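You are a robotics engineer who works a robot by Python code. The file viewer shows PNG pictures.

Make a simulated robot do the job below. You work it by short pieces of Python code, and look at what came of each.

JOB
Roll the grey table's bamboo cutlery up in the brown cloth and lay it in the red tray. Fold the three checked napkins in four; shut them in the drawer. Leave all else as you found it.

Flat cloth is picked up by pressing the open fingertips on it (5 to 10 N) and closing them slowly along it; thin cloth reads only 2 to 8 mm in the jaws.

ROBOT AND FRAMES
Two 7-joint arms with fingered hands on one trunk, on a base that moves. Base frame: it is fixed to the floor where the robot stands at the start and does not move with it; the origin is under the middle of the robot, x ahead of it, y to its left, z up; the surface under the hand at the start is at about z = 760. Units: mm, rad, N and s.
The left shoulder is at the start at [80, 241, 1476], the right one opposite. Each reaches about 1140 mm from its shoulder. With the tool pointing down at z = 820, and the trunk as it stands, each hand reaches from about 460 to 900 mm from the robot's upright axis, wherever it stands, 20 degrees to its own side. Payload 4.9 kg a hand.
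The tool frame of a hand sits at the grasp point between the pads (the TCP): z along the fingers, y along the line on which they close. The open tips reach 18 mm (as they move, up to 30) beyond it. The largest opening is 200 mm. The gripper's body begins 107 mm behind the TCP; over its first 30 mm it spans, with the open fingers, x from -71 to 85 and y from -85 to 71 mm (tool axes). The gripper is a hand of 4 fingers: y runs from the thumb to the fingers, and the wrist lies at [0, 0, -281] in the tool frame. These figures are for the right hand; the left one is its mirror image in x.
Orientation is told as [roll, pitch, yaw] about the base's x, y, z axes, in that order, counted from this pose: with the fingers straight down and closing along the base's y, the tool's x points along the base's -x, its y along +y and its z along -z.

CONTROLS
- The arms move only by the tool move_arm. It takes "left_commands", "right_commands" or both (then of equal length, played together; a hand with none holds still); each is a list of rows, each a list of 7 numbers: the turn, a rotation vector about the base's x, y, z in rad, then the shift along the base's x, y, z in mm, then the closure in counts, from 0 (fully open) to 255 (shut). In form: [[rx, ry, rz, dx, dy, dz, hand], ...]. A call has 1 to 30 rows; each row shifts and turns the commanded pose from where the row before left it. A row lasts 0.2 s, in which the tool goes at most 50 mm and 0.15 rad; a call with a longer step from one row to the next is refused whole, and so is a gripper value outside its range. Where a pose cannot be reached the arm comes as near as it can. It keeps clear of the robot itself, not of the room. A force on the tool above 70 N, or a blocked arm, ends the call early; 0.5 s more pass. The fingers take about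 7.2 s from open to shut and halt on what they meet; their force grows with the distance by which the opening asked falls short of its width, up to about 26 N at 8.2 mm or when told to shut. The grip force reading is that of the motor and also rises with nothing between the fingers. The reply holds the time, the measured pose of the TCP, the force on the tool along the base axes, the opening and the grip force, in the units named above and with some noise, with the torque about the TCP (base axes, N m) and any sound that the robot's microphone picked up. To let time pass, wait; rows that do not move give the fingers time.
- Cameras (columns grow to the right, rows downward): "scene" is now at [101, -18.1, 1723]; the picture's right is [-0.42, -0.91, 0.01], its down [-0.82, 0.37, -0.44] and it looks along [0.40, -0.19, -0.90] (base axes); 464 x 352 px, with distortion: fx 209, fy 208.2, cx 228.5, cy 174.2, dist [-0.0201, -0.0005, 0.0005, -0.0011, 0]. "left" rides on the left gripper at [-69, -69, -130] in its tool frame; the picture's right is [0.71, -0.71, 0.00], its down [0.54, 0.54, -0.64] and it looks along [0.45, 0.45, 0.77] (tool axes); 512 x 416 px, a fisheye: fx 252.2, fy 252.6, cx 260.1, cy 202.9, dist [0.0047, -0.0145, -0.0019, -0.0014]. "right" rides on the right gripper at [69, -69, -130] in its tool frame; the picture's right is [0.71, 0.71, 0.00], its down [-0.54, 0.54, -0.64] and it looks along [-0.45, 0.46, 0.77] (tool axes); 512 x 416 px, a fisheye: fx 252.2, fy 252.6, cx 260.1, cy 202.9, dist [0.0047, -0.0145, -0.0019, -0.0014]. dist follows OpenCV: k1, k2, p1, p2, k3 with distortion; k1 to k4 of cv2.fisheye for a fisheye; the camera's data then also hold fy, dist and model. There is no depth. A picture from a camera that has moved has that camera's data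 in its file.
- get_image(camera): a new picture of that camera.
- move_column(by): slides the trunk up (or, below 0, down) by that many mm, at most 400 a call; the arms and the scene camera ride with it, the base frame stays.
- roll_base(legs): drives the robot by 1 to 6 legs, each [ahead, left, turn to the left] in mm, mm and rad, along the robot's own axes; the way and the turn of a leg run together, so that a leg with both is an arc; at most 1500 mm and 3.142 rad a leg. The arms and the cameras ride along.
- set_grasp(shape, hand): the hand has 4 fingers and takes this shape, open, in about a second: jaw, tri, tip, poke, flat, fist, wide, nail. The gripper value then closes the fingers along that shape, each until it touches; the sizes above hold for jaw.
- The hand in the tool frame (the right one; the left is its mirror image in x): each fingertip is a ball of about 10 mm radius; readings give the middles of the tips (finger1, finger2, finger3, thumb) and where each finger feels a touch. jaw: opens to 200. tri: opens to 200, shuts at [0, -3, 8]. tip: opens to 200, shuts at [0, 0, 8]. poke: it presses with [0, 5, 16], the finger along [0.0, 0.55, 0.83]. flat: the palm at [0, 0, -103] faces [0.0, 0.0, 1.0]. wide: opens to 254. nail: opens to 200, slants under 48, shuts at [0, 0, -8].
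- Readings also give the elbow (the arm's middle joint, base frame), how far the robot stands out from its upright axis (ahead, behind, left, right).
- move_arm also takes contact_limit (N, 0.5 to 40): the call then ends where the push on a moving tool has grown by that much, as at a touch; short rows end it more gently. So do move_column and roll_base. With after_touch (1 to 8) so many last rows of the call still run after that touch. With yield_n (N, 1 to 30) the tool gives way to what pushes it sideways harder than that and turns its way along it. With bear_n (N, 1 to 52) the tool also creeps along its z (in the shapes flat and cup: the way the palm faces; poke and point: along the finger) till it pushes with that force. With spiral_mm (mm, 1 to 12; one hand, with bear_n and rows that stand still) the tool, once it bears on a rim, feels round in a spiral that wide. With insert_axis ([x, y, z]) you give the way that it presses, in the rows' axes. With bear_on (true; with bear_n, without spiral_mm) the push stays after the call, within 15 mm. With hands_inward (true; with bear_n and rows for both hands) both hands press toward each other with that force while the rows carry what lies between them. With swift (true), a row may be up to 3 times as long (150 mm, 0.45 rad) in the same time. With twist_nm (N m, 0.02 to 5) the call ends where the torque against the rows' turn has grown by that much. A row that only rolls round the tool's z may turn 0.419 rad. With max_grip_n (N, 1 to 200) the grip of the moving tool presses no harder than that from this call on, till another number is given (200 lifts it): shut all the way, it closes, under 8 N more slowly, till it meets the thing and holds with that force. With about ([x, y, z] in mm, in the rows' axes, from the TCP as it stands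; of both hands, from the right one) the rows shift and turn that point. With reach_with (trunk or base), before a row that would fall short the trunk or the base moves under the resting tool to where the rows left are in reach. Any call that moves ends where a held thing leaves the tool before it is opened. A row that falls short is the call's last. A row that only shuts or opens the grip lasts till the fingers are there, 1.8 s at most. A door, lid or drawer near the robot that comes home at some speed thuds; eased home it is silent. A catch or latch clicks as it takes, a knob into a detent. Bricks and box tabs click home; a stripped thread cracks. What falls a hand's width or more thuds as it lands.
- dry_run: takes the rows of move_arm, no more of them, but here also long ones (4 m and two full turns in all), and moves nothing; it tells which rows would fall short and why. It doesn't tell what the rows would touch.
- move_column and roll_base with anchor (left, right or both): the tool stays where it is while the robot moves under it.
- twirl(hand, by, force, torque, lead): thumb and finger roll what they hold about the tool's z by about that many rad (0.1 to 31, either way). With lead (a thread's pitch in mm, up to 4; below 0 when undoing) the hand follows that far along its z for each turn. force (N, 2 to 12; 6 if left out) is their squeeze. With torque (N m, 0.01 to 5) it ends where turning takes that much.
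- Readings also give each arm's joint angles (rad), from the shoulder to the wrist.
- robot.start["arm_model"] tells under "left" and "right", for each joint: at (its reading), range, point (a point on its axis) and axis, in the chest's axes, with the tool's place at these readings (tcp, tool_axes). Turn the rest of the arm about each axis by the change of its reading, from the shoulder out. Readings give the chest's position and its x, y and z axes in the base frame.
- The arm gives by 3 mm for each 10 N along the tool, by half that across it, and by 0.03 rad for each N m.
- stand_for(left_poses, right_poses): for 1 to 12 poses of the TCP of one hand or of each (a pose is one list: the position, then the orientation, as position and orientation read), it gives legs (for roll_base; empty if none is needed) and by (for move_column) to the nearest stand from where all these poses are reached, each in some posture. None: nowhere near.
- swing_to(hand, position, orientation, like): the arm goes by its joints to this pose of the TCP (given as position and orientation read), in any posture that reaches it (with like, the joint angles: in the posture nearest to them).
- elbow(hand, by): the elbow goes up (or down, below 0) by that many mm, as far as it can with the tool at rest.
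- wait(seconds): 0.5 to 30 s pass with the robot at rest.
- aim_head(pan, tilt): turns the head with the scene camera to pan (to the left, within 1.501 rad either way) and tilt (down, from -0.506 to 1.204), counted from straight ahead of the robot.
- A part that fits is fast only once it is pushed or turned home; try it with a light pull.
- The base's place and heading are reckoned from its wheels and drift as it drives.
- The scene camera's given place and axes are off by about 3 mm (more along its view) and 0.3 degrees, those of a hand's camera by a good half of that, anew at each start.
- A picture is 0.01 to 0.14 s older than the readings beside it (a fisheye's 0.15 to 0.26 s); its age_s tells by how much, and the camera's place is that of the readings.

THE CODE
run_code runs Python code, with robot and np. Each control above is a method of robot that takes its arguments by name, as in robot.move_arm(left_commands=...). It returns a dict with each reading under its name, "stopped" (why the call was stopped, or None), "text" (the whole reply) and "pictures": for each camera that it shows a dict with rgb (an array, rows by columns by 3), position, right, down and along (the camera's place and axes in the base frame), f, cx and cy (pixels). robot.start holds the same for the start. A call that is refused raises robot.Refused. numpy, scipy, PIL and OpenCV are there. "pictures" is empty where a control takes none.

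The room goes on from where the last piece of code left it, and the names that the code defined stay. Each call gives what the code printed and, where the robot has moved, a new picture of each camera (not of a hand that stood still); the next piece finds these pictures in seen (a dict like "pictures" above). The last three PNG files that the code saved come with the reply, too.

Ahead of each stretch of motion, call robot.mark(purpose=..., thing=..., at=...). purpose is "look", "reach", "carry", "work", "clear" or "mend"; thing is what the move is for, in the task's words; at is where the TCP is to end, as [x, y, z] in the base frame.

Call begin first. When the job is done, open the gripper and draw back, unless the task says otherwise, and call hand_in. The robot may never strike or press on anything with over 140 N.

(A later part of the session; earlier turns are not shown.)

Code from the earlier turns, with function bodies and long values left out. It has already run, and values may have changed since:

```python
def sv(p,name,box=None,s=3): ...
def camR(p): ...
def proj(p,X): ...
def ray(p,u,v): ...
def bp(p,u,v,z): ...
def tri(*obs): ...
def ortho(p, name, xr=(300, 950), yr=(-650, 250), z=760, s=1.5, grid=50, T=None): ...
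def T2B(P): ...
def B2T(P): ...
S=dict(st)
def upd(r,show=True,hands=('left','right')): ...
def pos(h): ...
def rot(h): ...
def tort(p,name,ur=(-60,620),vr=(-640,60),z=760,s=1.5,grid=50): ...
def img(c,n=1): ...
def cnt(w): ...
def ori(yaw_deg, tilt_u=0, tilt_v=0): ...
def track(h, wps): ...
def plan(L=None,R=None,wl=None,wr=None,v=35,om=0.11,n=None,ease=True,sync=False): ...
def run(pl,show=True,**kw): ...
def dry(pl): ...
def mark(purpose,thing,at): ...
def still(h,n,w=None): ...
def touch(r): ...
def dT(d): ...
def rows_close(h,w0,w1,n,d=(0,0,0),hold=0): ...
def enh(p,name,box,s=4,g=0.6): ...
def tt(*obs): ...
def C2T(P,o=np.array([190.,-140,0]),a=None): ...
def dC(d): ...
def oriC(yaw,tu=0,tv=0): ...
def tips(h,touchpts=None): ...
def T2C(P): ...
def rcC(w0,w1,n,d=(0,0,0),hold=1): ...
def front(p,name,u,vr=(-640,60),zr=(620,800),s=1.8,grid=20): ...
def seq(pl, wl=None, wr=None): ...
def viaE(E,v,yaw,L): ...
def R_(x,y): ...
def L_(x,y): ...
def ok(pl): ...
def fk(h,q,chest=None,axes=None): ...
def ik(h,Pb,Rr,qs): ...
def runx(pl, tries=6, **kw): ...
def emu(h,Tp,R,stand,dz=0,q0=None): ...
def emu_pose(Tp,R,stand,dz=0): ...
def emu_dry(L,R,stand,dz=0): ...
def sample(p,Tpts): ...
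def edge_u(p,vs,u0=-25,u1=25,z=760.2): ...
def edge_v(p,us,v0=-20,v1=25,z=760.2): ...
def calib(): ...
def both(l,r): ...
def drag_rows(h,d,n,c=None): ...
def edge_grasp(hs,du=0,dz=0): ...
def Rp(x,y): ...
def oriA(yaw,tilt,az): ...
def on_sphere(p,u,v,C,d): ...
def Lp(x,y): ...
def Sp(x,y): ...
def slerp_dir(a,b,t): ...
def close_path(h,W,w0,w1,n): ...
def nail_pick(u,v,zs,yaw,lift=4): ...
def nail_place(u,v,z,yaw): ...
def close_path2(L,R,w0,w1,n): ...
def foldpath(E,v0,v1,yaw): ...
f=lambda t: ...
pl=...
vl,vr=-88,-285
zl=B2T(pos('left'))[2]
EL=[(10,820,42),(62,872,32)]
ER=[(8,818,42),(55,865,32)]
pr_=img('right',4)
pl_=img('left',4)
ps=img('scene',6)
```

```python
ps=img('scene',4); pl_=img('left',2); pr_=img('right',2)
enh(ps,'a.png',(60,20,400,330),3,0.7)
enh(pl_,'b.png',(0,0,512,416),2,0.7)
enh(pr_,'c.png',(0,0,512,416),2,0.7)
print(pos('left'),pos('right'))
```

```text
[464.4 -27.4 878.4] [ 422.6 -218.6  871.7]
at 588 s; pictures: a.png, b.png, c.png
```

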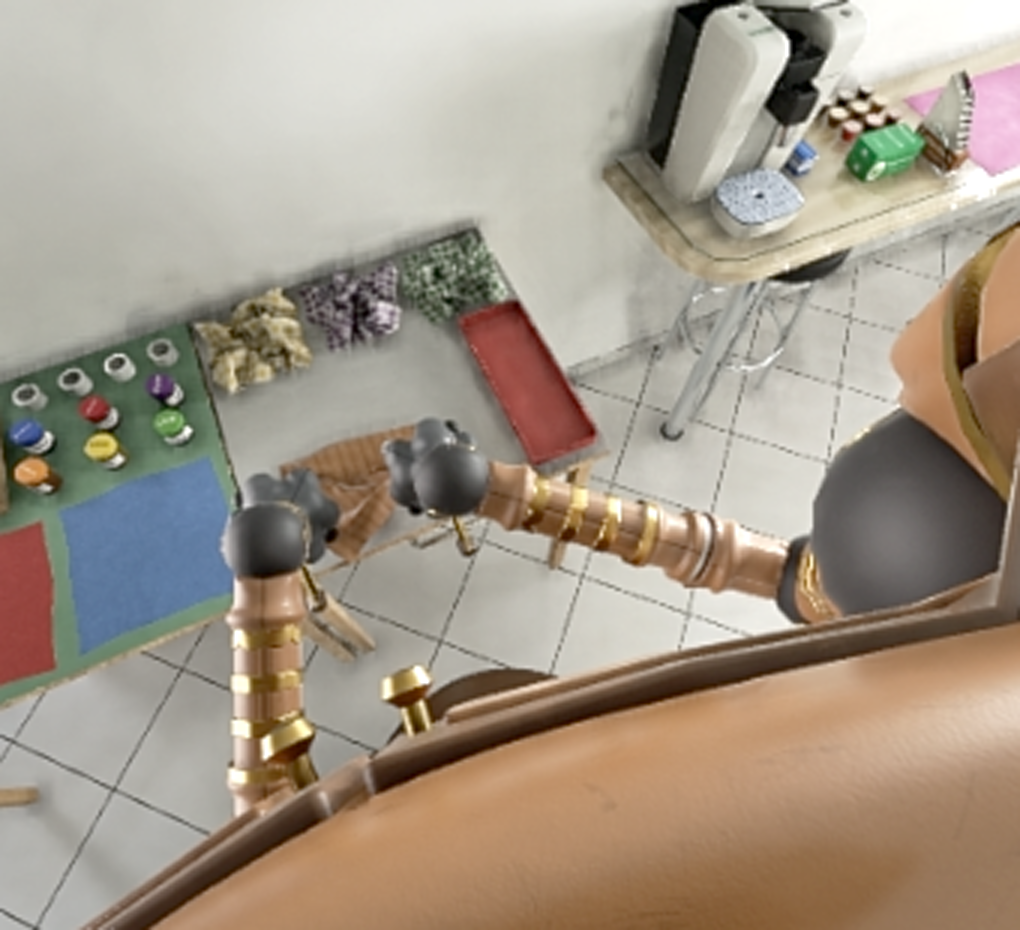

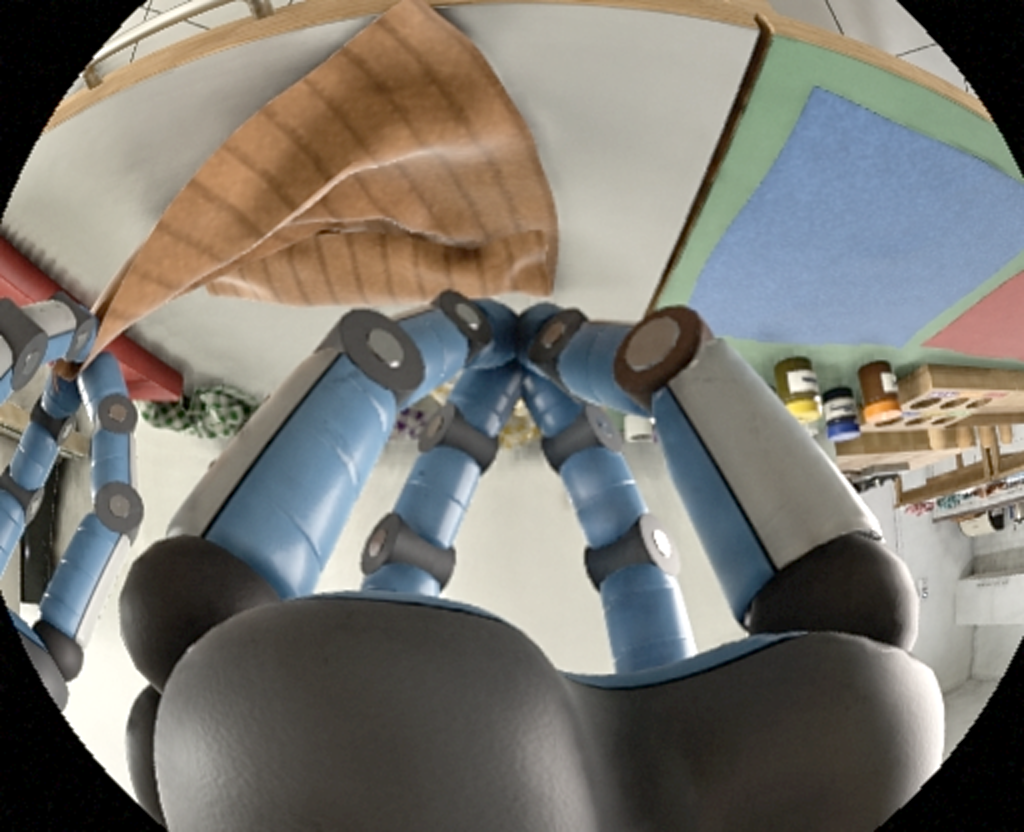

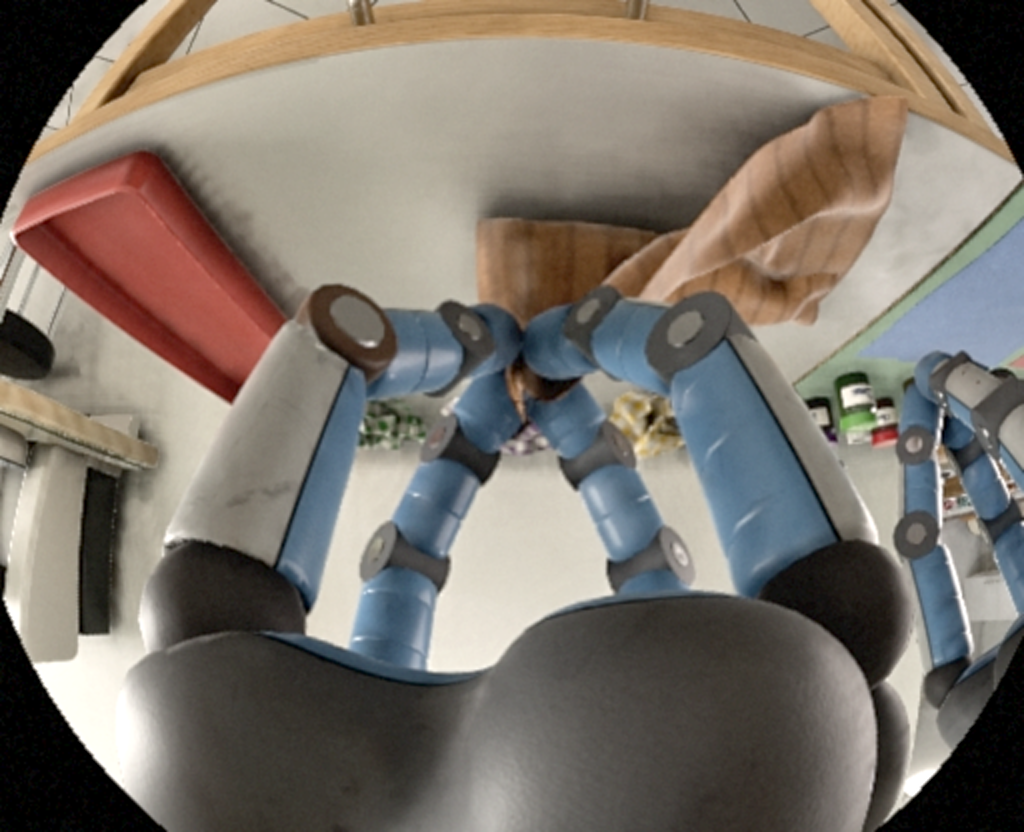

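```python
tort(pl_,'a.png',(-60,240),(-340,-20),764,3,20)
tort(pr_,'b.png',(-60,240),(-340,-20),764,3,20)
```

```text
at 588 s; pictures: a.png, b.png
```

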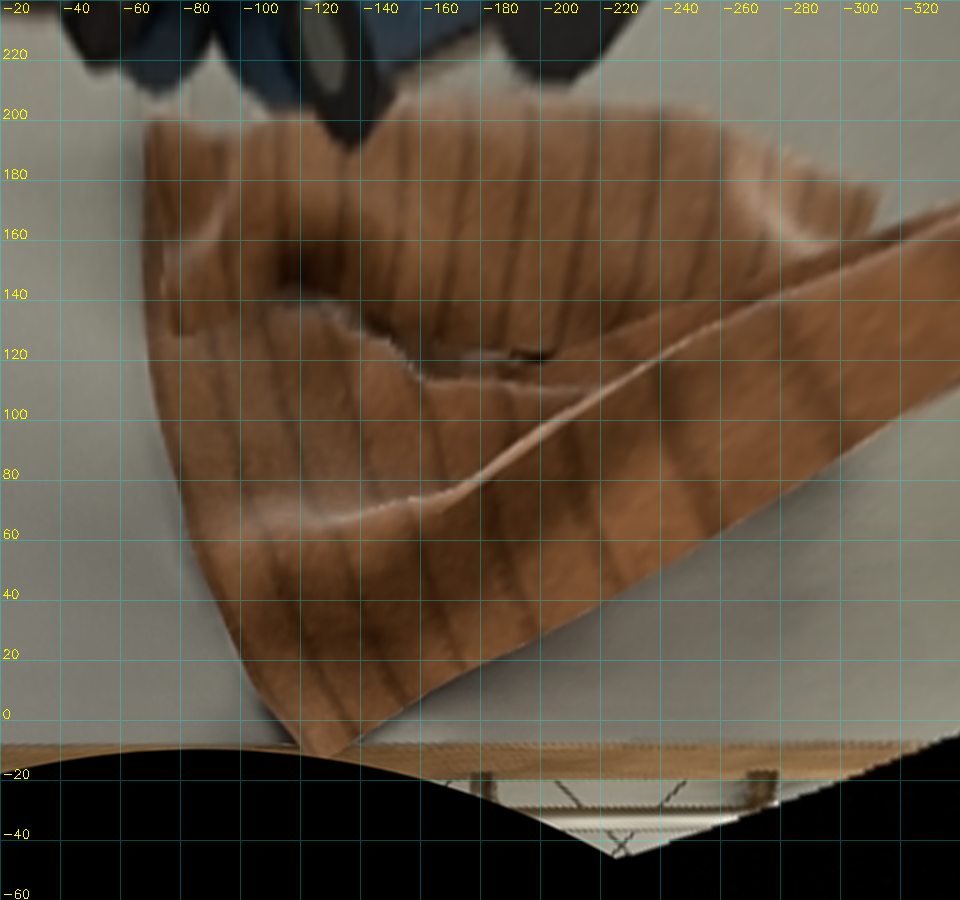

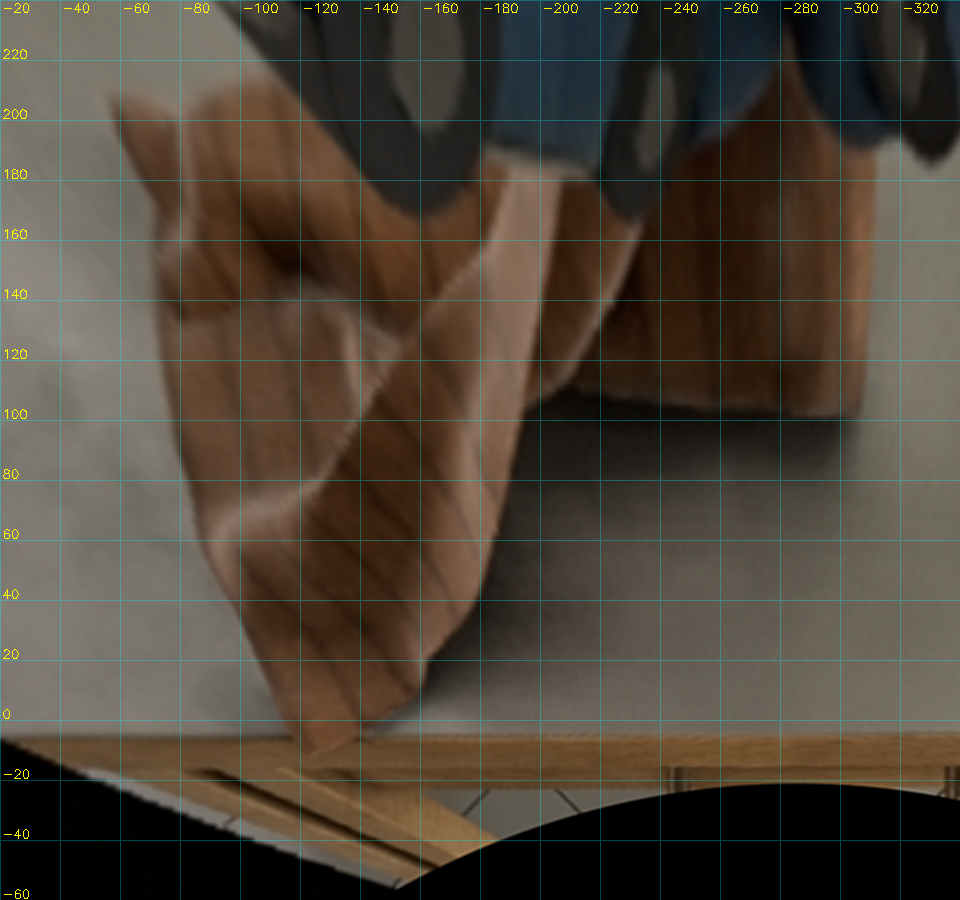

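```python
mark('reach','brown cloth (left corner of the long end)',[38,-106,815])
pl=plan(L=[([45,-98,850],ori(-135,22)),([38,-104,815],ori(-135,12))],R=[([5,-284,835],ori(-45,38)),([-23,-285,786],ori(-45,45))],v=22,sync=True)
if ok(pl):
    r=runx(pl)
    pl_=img('left',2); pr_=img('right',2)
    tort(pl_,'a.png',(-60,240),(-340,-20),764,3,20)
    tort(pr_,'b.png',(-60,240),(-340,-20),764,3,20)
```

```text
dry: 8 every row is in reach
left fingertips at the last pose, as now bent (base frame): [[435.0, -47.0, 803.0], [449.0, -49.0, 807.0], [453.0, -33.0, 807.0], [437.0, -32.0, 804.0]]
right fingertips at the last pose, as now bent (base frame): [[349.0, -198.0, 776.0], [362.0, -199.0, 790.0], [355.0, -214.0, 788.0], [346.0, -217.0, 774.0]]
t 590.4 stopped: None
  left B [441.2, -39.2, 814.7] T [  37.7 -104.3  814.7] o [0.15, 0.152, -2.512] F [1.2, -0.7, -2.6] w 1.0 g 2.7
  right B [350.5, -207.2, 785.4] T [ -22.7 -285.4  785.4] o [0.609, -0.52, -1.133] F [0.7, 0.3, -1.2] w 18.2 g 12.1
at 590 s; pictures: scene, right, left, a.png, b.png
```

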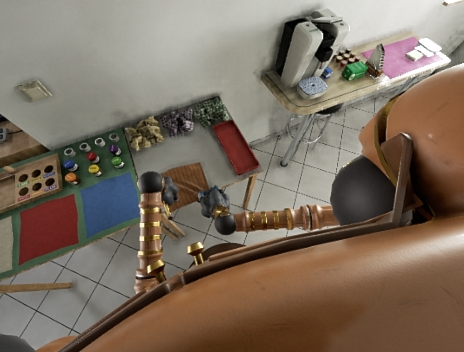

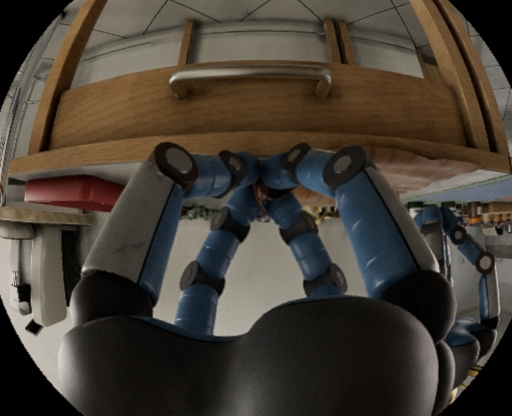

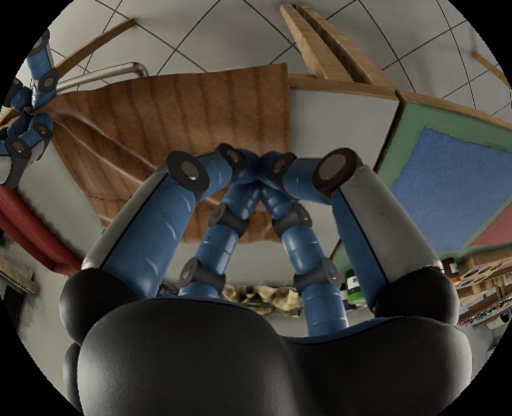

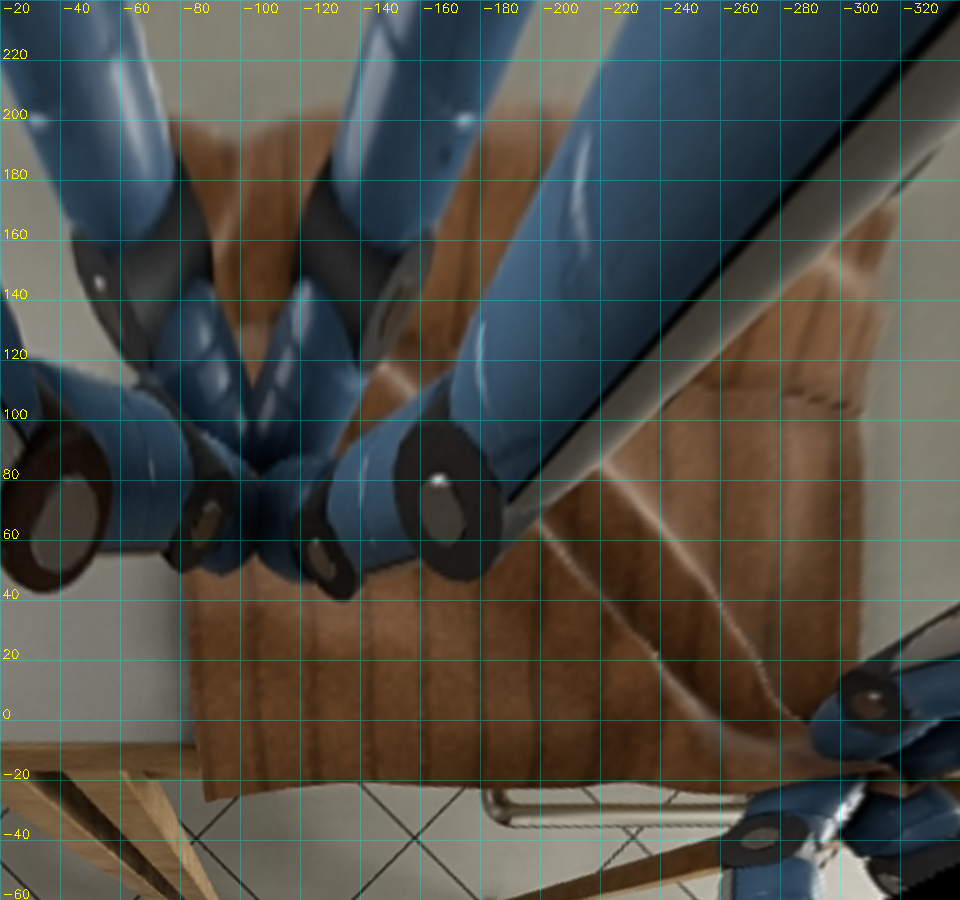

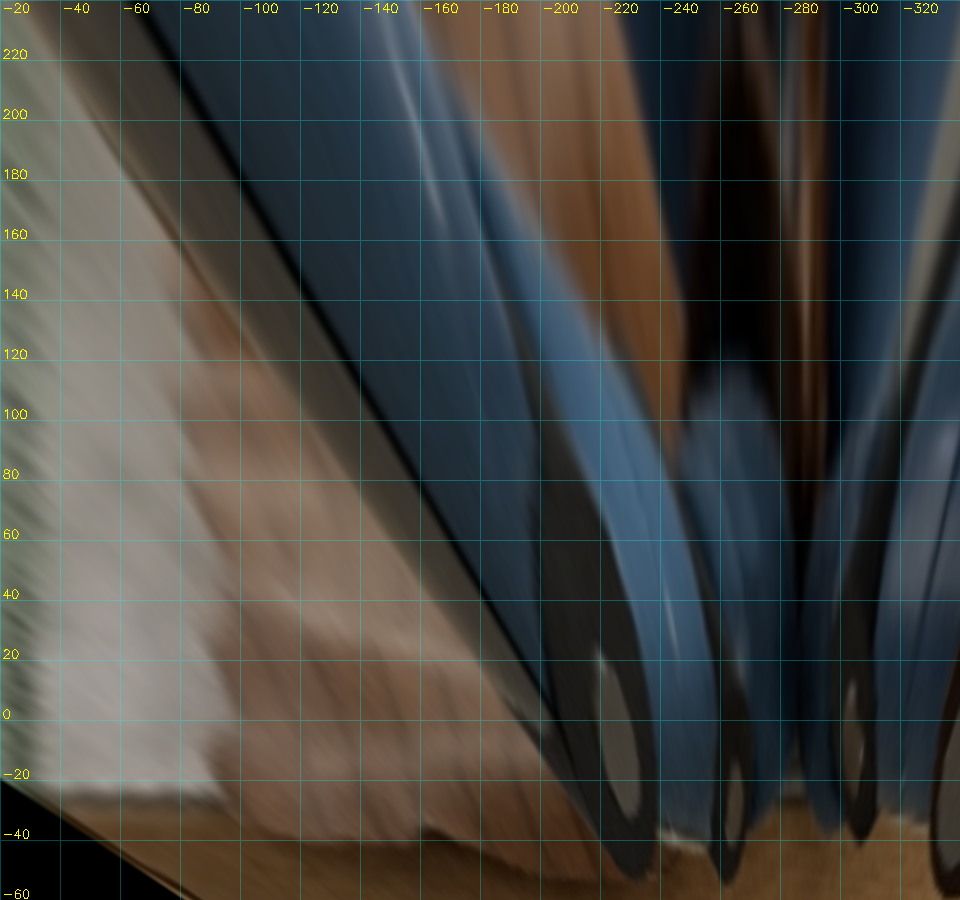

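```python
mark('work','brown cloth (draw the left corner over the table edge)',[24,-96,783])
r=runx(plan(L=[([40,-104,787],ori(-135,8))],v=12))
r=runx(still('left',3),bear_n=4.5)
r=runx({'left_commands':drag_rows('left',[-16,8,0],4)},bear_n=4.5)
pl_=img('left',2)
tort(pl_,'a.png',(-60,240),(-340,-20),762,3,20)
```

```text
t 591.9 stopped: None
  left B [443.5, -39.5, 787.4] T [  40.  -104.2  787.4] o [0.103, 0.098, -2.525] F [2.4, -1.1, -1.0] w 0.3 g 0.0
t 593.0 stopped: None
  left B [444.3, -40.0, 785.5] T [  40.9 -104.5  785.5] o [0.105, 0.096, -2.525] F [3.2, -2.0, 5.9] w 0.0 g 12.0
t 594.6 stopped: None
  left B [430.1, -29.0, 785.3] T [ 25.  -96.1 785.3] o [0.106, 0.098, -2.524] F [3.4, -0.2, 5.5] w 0.0 g 12.1
at 595 s; pictures: scene, left, a.png
```

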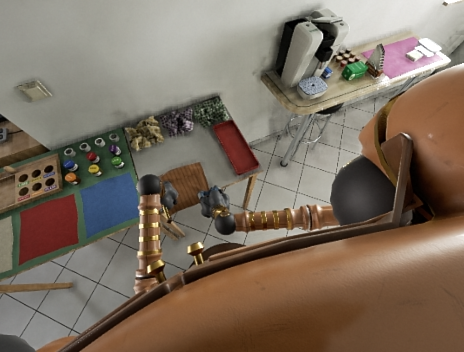

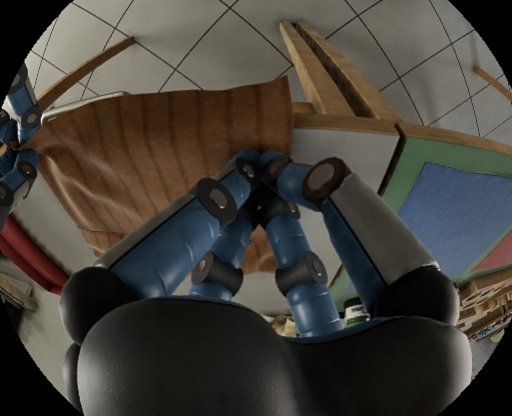

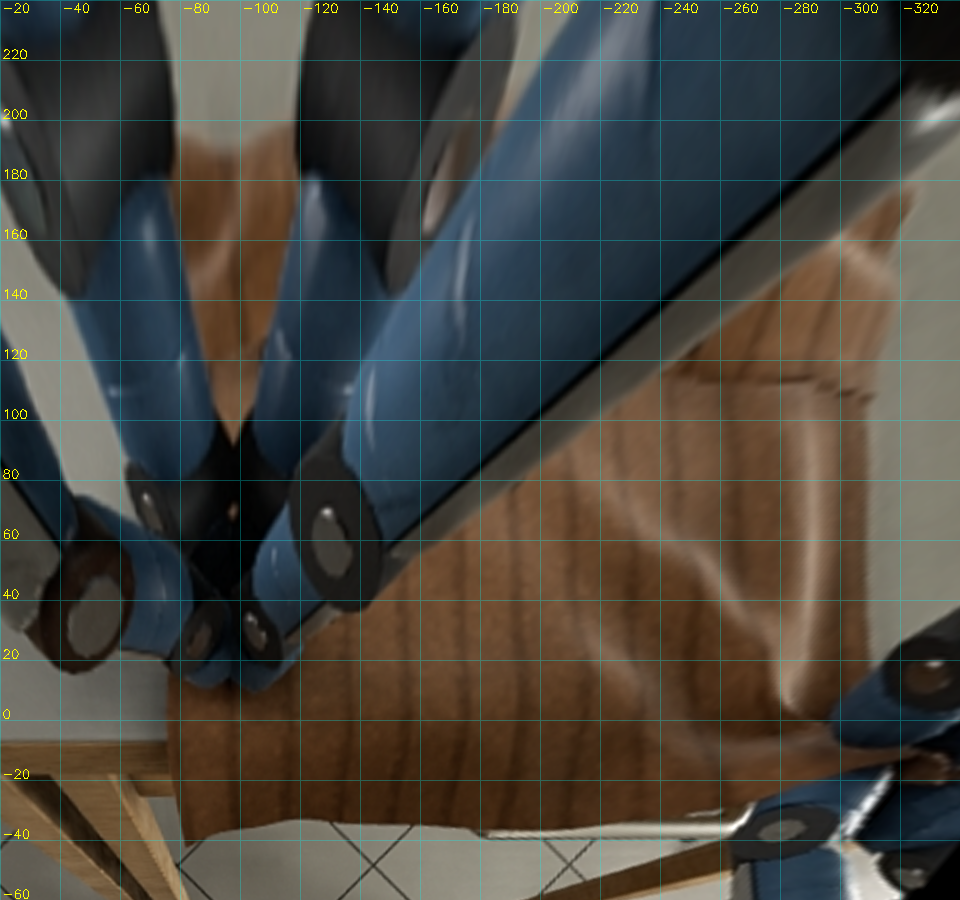

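```python
vL=-95
mark('reach','brown cloth (left corner of the long end)',[-24,vL,779])
r=runx(plan(L=[([22,-96,806],ori(-135,12))],v=14,ease=False))
pl=plan(L=[([-20,vL,822],ori(-135,30)),([-50,vL,795],ori(-135,48)),([-48,vL,753],ori(-135,50))],wl=84,v=17,om=0.08)
if ok(pl):
    r=runx(pl)
    print(S['left_width'])
    r=runx(plan(L=[([2,vL,752],ori(-135,50))],wl=84,v=14))
    pl_=img('left',2); enh(pl_,'a.png',(60,40,460,330),2.5,0.7)
```

```text
t 595.7 stopped: None
  left B [425.8, -28.3, 803.8] T [ 20.7 -96.2 803.8] o [0.145, 0.145, -2.518] F [0.4, -2.1, -0.5] w 0.0 g 9.6
dry: 13 every row is in reach
left fingertips at the last pose, as now bent (base frame): [[361.0, -25.0, 740.0], [371.0, -26.0, 752.0], [375.0, -10.0, 753.0], [364.0, -9.0, 742.0]]
t 599.4 stopped: None
  left B [359.1, -15.0, 752.9] T [-47.3 -94.6 752.9] o [0.696, 0.571, -2.314] F [2.4, -0.8, 0.4] w 85.1 g 0.1
85.1
t 601.0 stopped: None
  left B [407.9, -24.2, 752.2] T [  2.3 -95.2 752.2] o [0.703, 0.578, -2.318] F [3.5, -1.5, -0.7] w 85.1 g 0.0
at 601 s; pictures: scene, left, a.png
```

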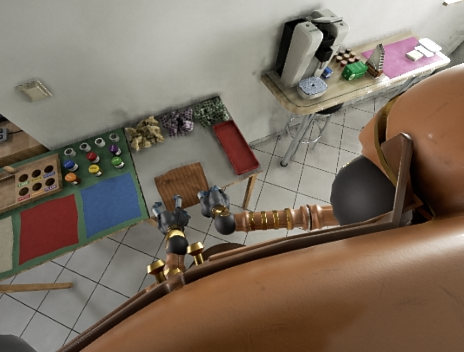

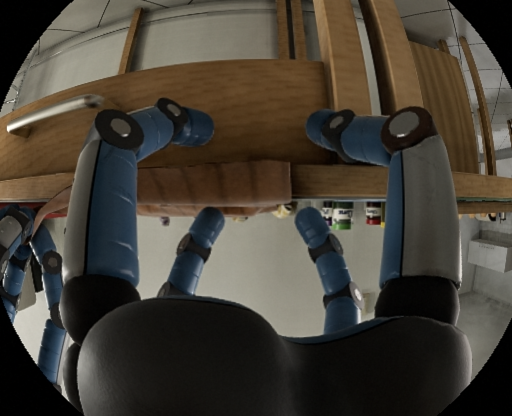

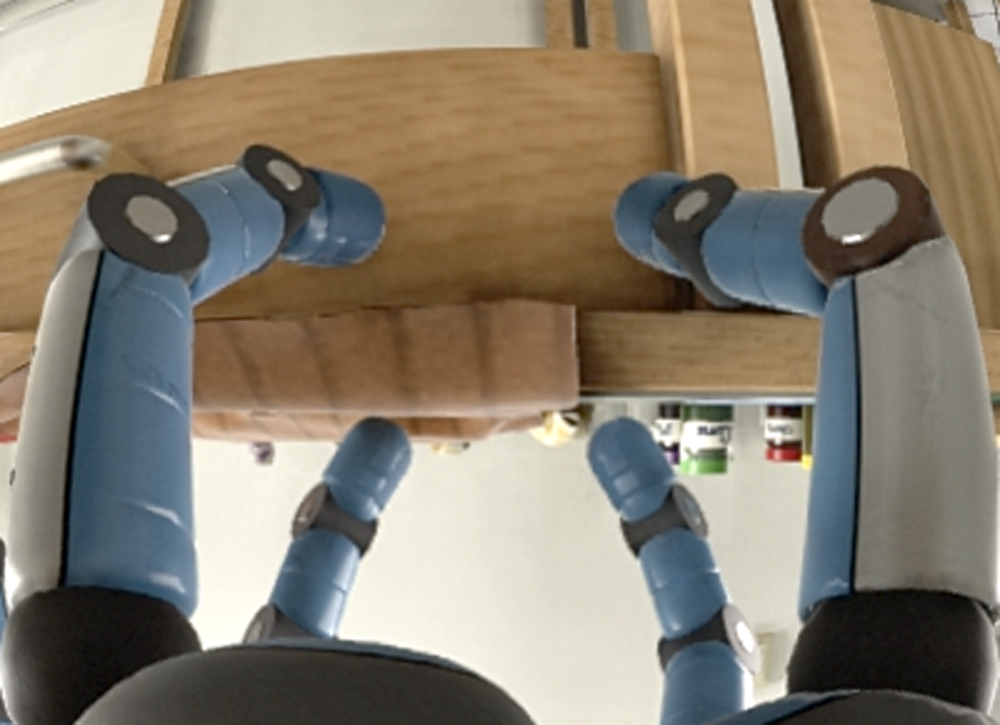

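```python
r=runx(close_path('left',[([-7,vL,767],None),([-20,vL,782],None)],84,30,10),max_grip_n=12)
pl=close_path('left',[([-22,vL,779],None)],30,0,5); pl['left_commands']+= [[0,0,0,0,0,0,255]]*2
r=runx(pl,max_grip_n=12)
pl_=img('left',2); enh(pl_,'a.png',(60,40,460,330),2.5,0.7)
ps=img('scene',4); enh(ps,'b.png',(120,100,280,240),6,0.7)
```

```text
t 603.5 stopped: None
  left B [385.8, -19.7, 782.0] T [-20.2 -94.6 782. ] o [0.703, 0.576, -2.318] F [2.1, -0.6, -1.4] w 33.7 g 6.9
t 607.6 stopped: None
  left B [383.7, -20.1, 778.5] T [-22.2 -95.3 778.5] o [0.703, 0.576, -2.316] F [2.0, -0.8, -1.0] w 0.0 g 11.6
at 608 s; pictures: scene, left, a.png, b.png
```

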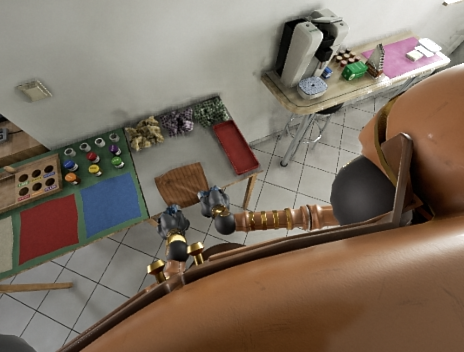

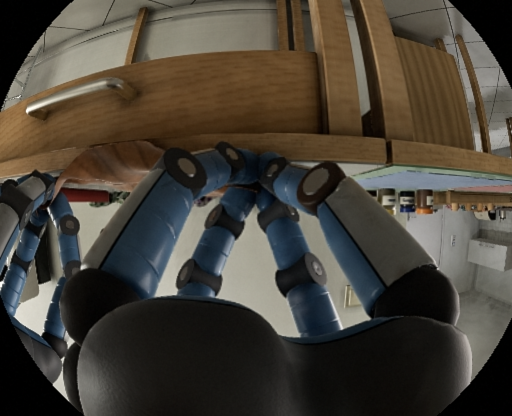

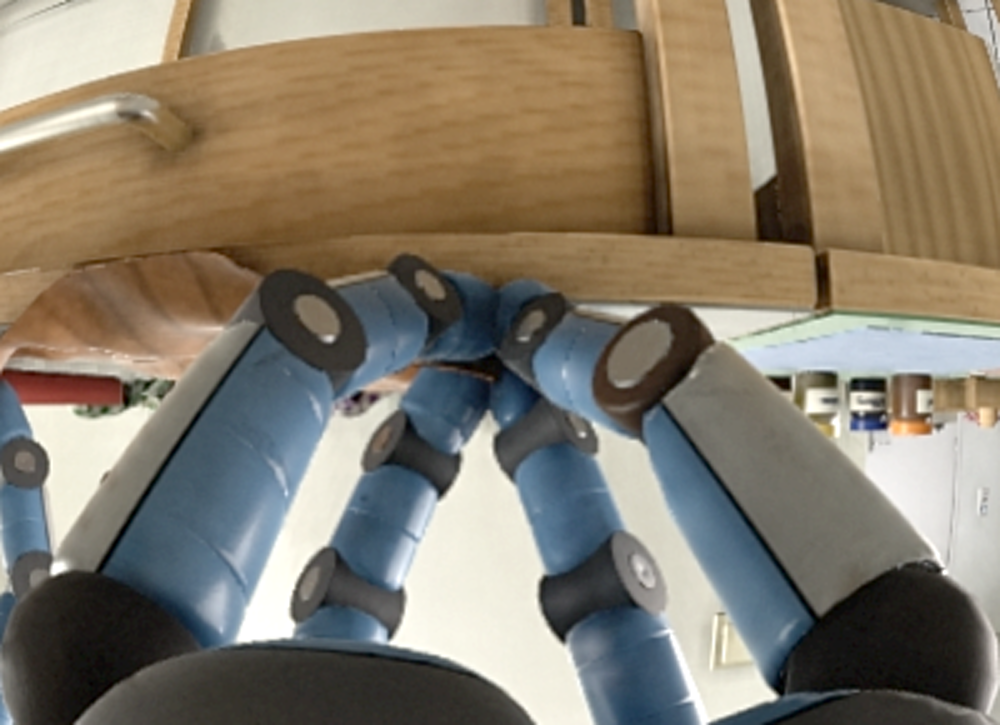

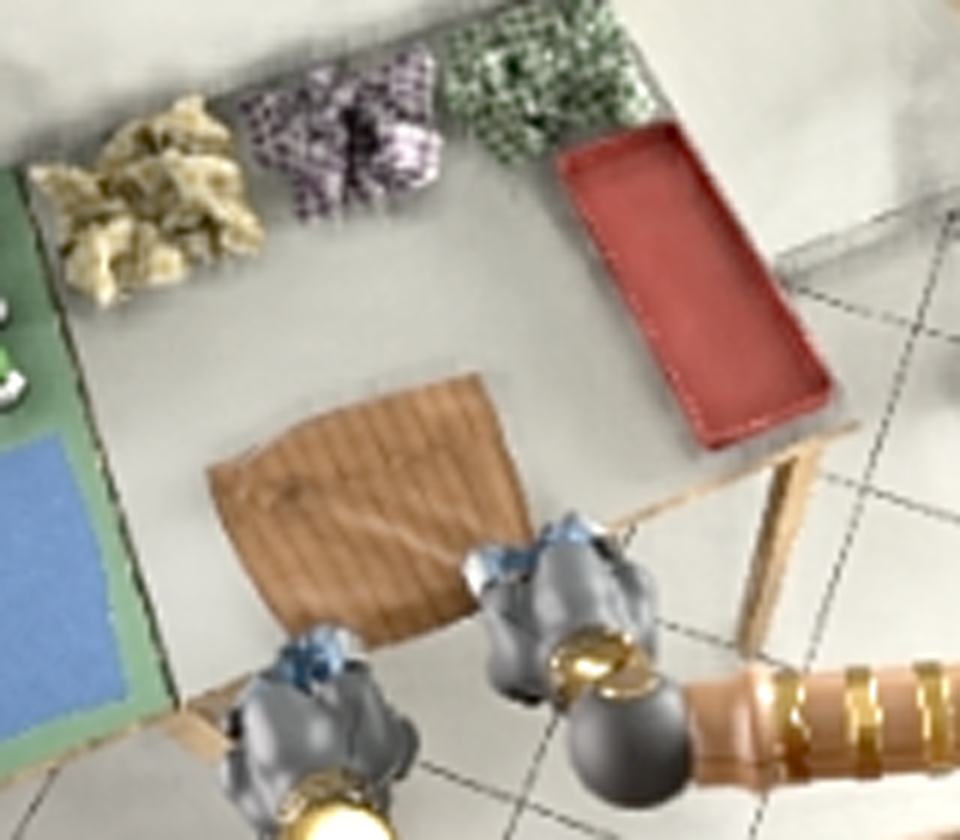

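```python
print(r['text'])
enh(pl_,'a.png',(200,130,320,240),8,0.6)
```

```text
time: 607.6
left_position: [383.7, -20.1, 778.5]
left_orientation: [0.703, 0.576, -2.316]
left_ft_force: [2.0, -0.8, -1.0]
left_mean force: [2.01, -0.74, -0.96]
left_moment: [0.25, 0.17, 0.42]
left_width: 0.0
left_grasp_force: 11.6
left_shape: jaw
left_fingertips: [[-11.2, 0.0, 8.3], [-0.7, 12.8, 8.6], [8.3, 3.2, 12.1], [-0.5, -8.5, 10.3]]
left_joint angles: [-0.173, -0.588, -0.264, 1.955, -0.719, -0.623, -0.038]
left_elbow: [-166.0, 241.0, 1076.0]
right_position: [350.6, -207.2, 785.5]
right_orientation: [0.609, -0.52, -1.133]
right_ft_force: [0.4, 0.1, -1.0]
right_mean force: [0.38, 0.01, -1.08]
right_moment: [0.29, -0.12, -0.11]
right_width: 18.2
right_grasp_force: 11.5
right_shape: jaw
right_fingertips: [[12.7, -0.3, 6.1], [-0.5, 14.4, 3.8], [-8.3, -0.2, 1.8], [0.0, -14.8, 5.9]]
right_joint angles: [-1.504, -0.595, 0.363, 2.007, -0.576, -1.208, 0.602]
right_elbow: [-76.0, -512.0, 1078.0]
left joints allow a turn about the tool's z of: [3.84, -0.349]
trunk travel left (down, up): [-488.0, 352.0]
robot x, y, heading: [-81.0, -45.1, -0.169]
stands out: [480.0, 300.0, 340.0, 540.0]
chest position: [-64.3, -40.5, 1471.3]
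chest axes: [[0.9859, -0.1668, -0.0091], [0.1668, 0.986, -0.0045], [0.0097, 0.0029, 0.9999]]
head pan, tilt: [-0.433, 1.108]
at 608 s; pictures: a.png
```

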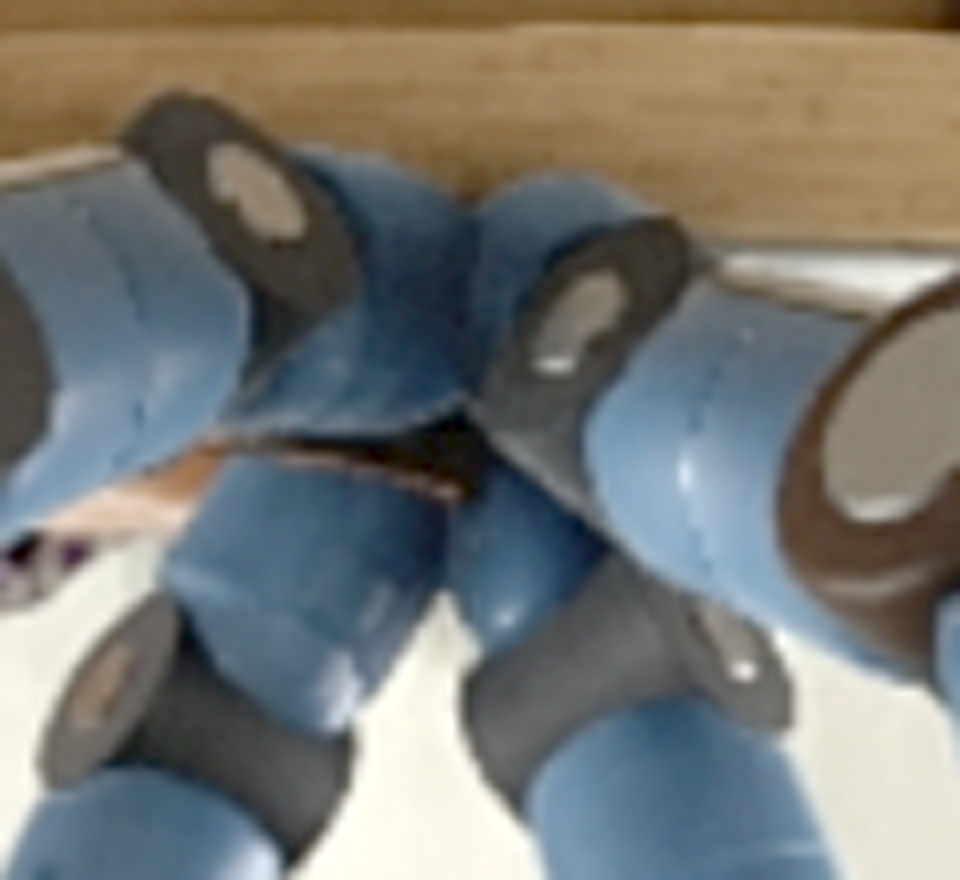

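```python
mark('work','brown cloth (fold the long end over the cutlery)',[228,-185,792])
E1=[(-2,808,44),(28,842,34)]
pl=plan(L=foldpath(E1,-95,-86,-135),R=foldpath(E1,-285,-288,-45),v=16,sync=True)
if ok(pl):
    r=runx(pl)
    pl_=img('left',2); pr_=img('right',2)
    enh(pl_,'a.png',(0,0,512,300),2,0.7); enh(pr_,'b.png',(0,0,512,300),2,0.7)
```

```text
dry: 8 every row is in reach
left fingertips at the last pose, as now bent (base frame): [[427.0, -26.0, 838.0], [440.0, -30.0, 847.0], [444.0, -17.0, 843.0], [432.0, -13.0, 837.0]]
right fingertips at the last pose, as now bent (base frame): [[392.0, -208.0, 840.0], [408.0, -210.0, 851.0], [400.0, -224.0, 851.0], [389.0, -227.0, 838.0]]
t 609.7 stopped: None
  left B [430.8, -18.2, 849.5] T [ 23.9 -85.4 849.5] o [0.448, 0.405, -2.435] F [0.0, 0.4, -2.8] w 0.0 g 12.2
  right B [395.7, -217.1, 848.7] T [  23.5 -287.3  848.7] o [0.445, -0.412, -1.045] F [0.3, -1.2, -2.0] w 18.2 g 12.0
at 610 s; pictures: scene, right, left, a.png, b.png
```

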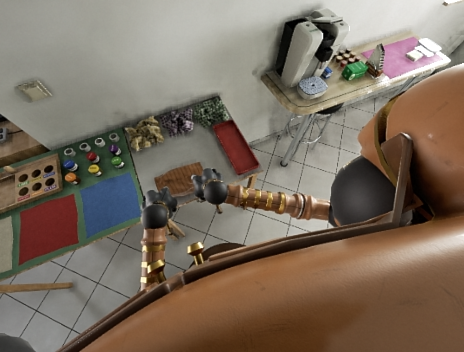

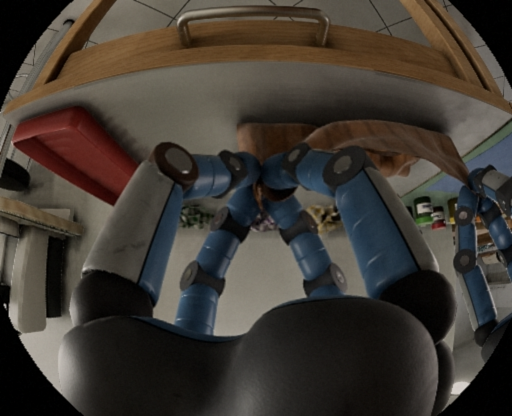

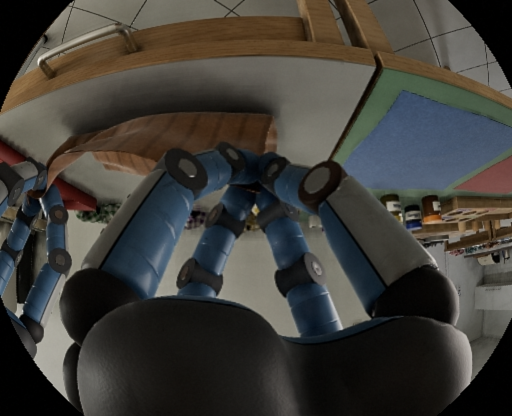

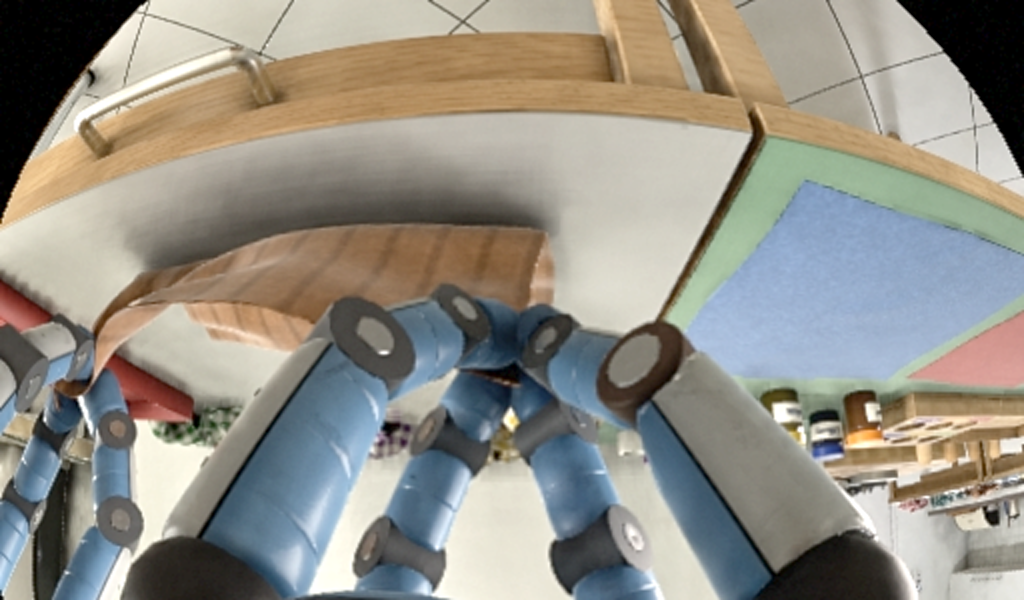

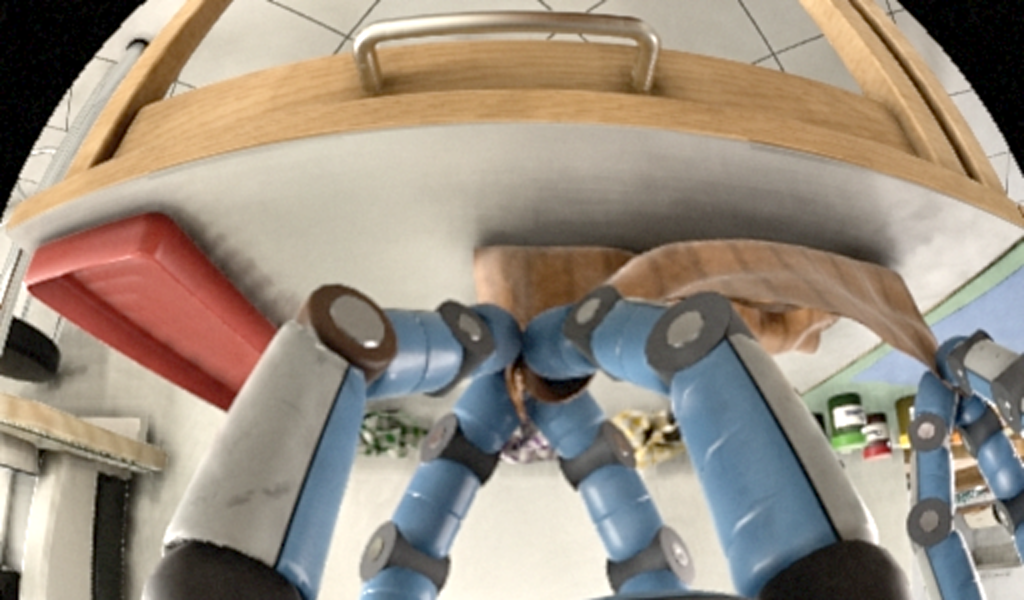

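```python
E2=[(70,862,24),(115,865,14),(160,850,4),(200,820,-5)]
EL=[(u+(6 if i>1 else 0),z+4,t) for i,(u,z,t) in enumerate(E2)]
pl=plan(L=foldpath(EL,-86,-81,-135),R=foldpath(E2,-288,-293,-45),v=18,sync=True)
if ok(pl):
    r=runx(pl)
    pl_=img('left',2); pr_=img('right',2)
    enh(pl_,'a.png',(0,0,512,300),2,0.7); enh(pr_,'b.png',(0,0,512,300),2,0.7)
    ps=img('scene',4); enh(ps,'c.png',(120,100,280,240),6,0.7)
```

```text
dry: 14 every row is in reach
left fingertips at the last pose, as now bent (base frame): [[602.0, -52.0, 824.0], [617.0, -56.0, 823.0], [619.0, -43.0, 819.0], [606.0, -39.0, 822.0]]
right fingertips at the last pose, as now bent (base frame): [[561.0, -243.0, 824.0], [580.0, -246.0, 823.0], [573.0, -260.0, 826.0], [556.0, -262.0, 823.0]]
t 613.3 stopped: None
  left B [611.3, -45.9, 831.5] T [206.4 -81.6 831.5] o [-0.063, -0.063, -2.531] F [2.9, -0.7, -0.6] w 0.0 g 11.4
  right B [569.5, -253.7, 828.4] T [ 201.  -293.5  828.4] o [-0.061, 0.058, -0.96] F [0.1, -1.2, 0.2] w 18.2 g 12.2
at 613 s; pictures: scene, right, left, a.png, b.png, c.png
```

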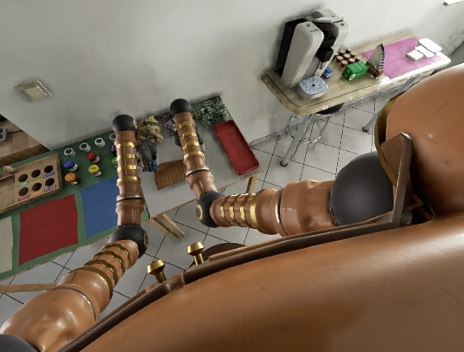

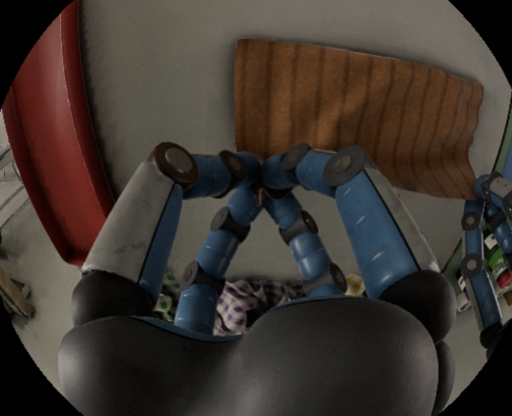

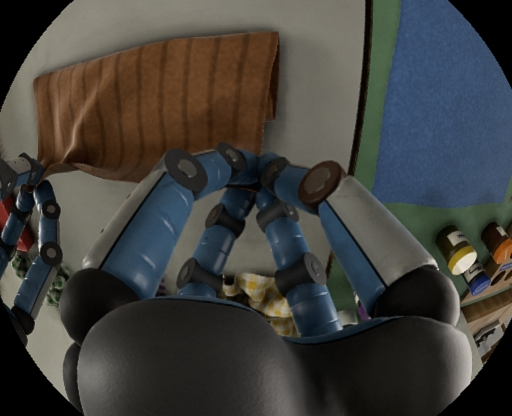

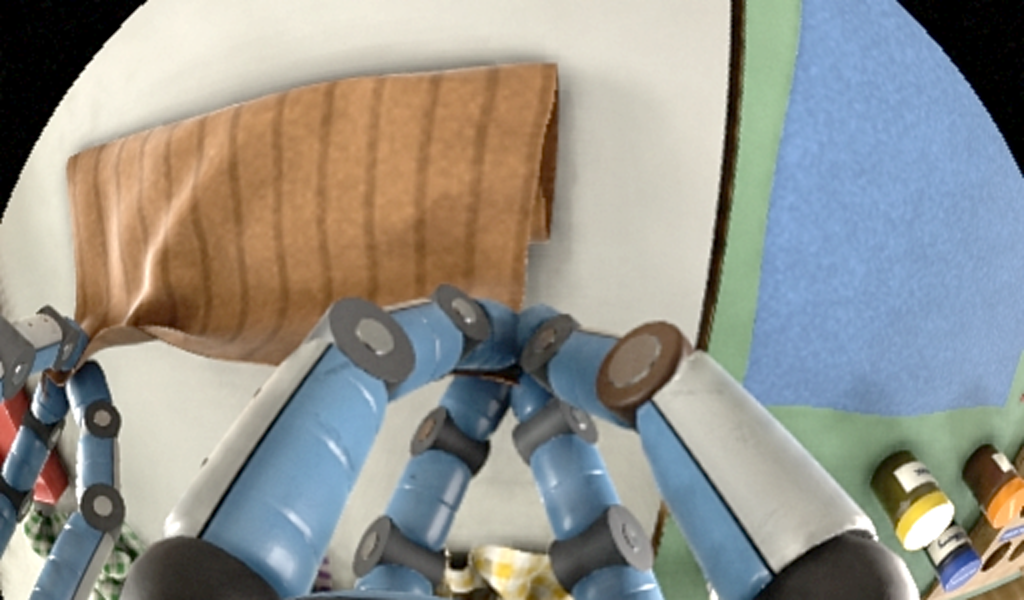

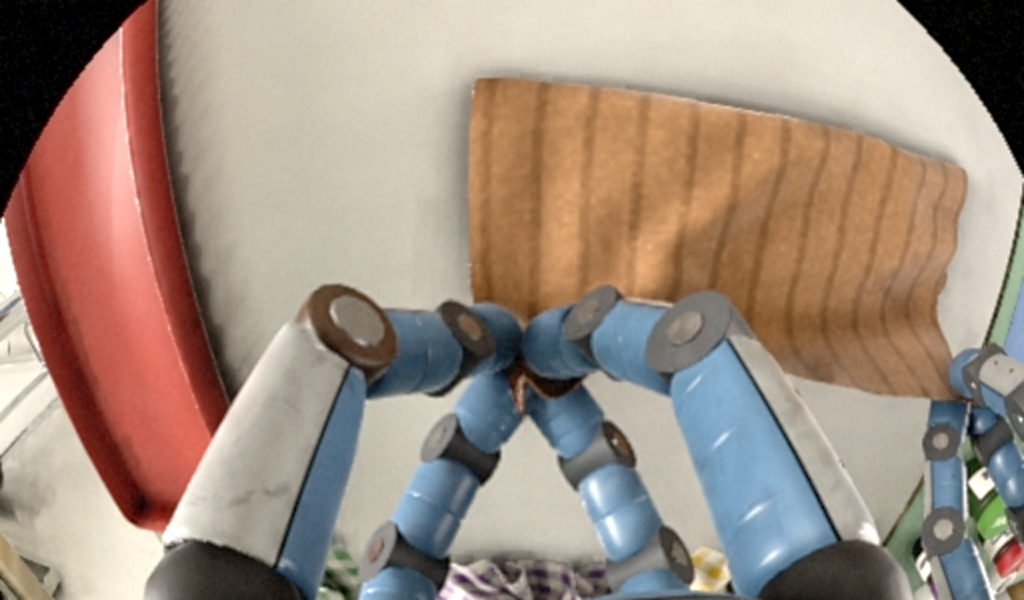

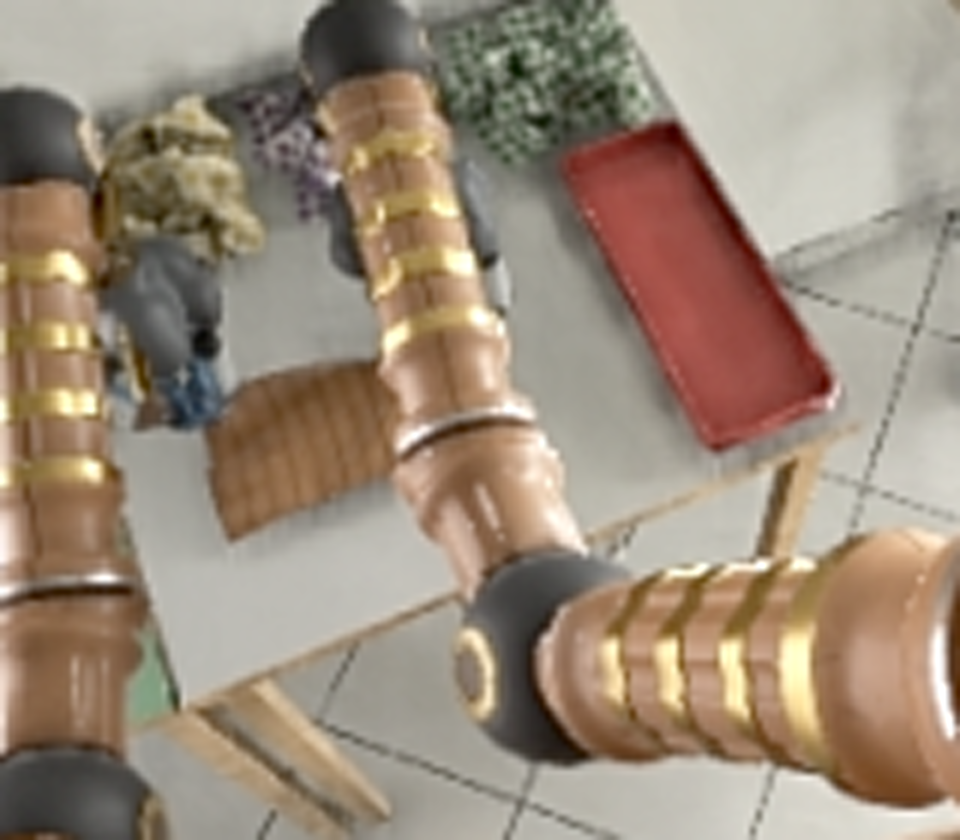

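```python
tort(pl_,'a.png',(80,300),(-340,-20),772,3,20)
tort(pr_,'b.png',(80,300),(-340,-20),772,3,20)
print(tt((pl_,278,32),(pr_,482,86)), tt((pl_,35,79),(pr_,238,40)))
```

```text
(array([109. , -67.9, 765. ]), array([1.7, 1.7])) (array([ 107.5, -310.1,  769.5]), array([1.3, 1.3]))
at 613 s; pictures: a.png, b.png
```

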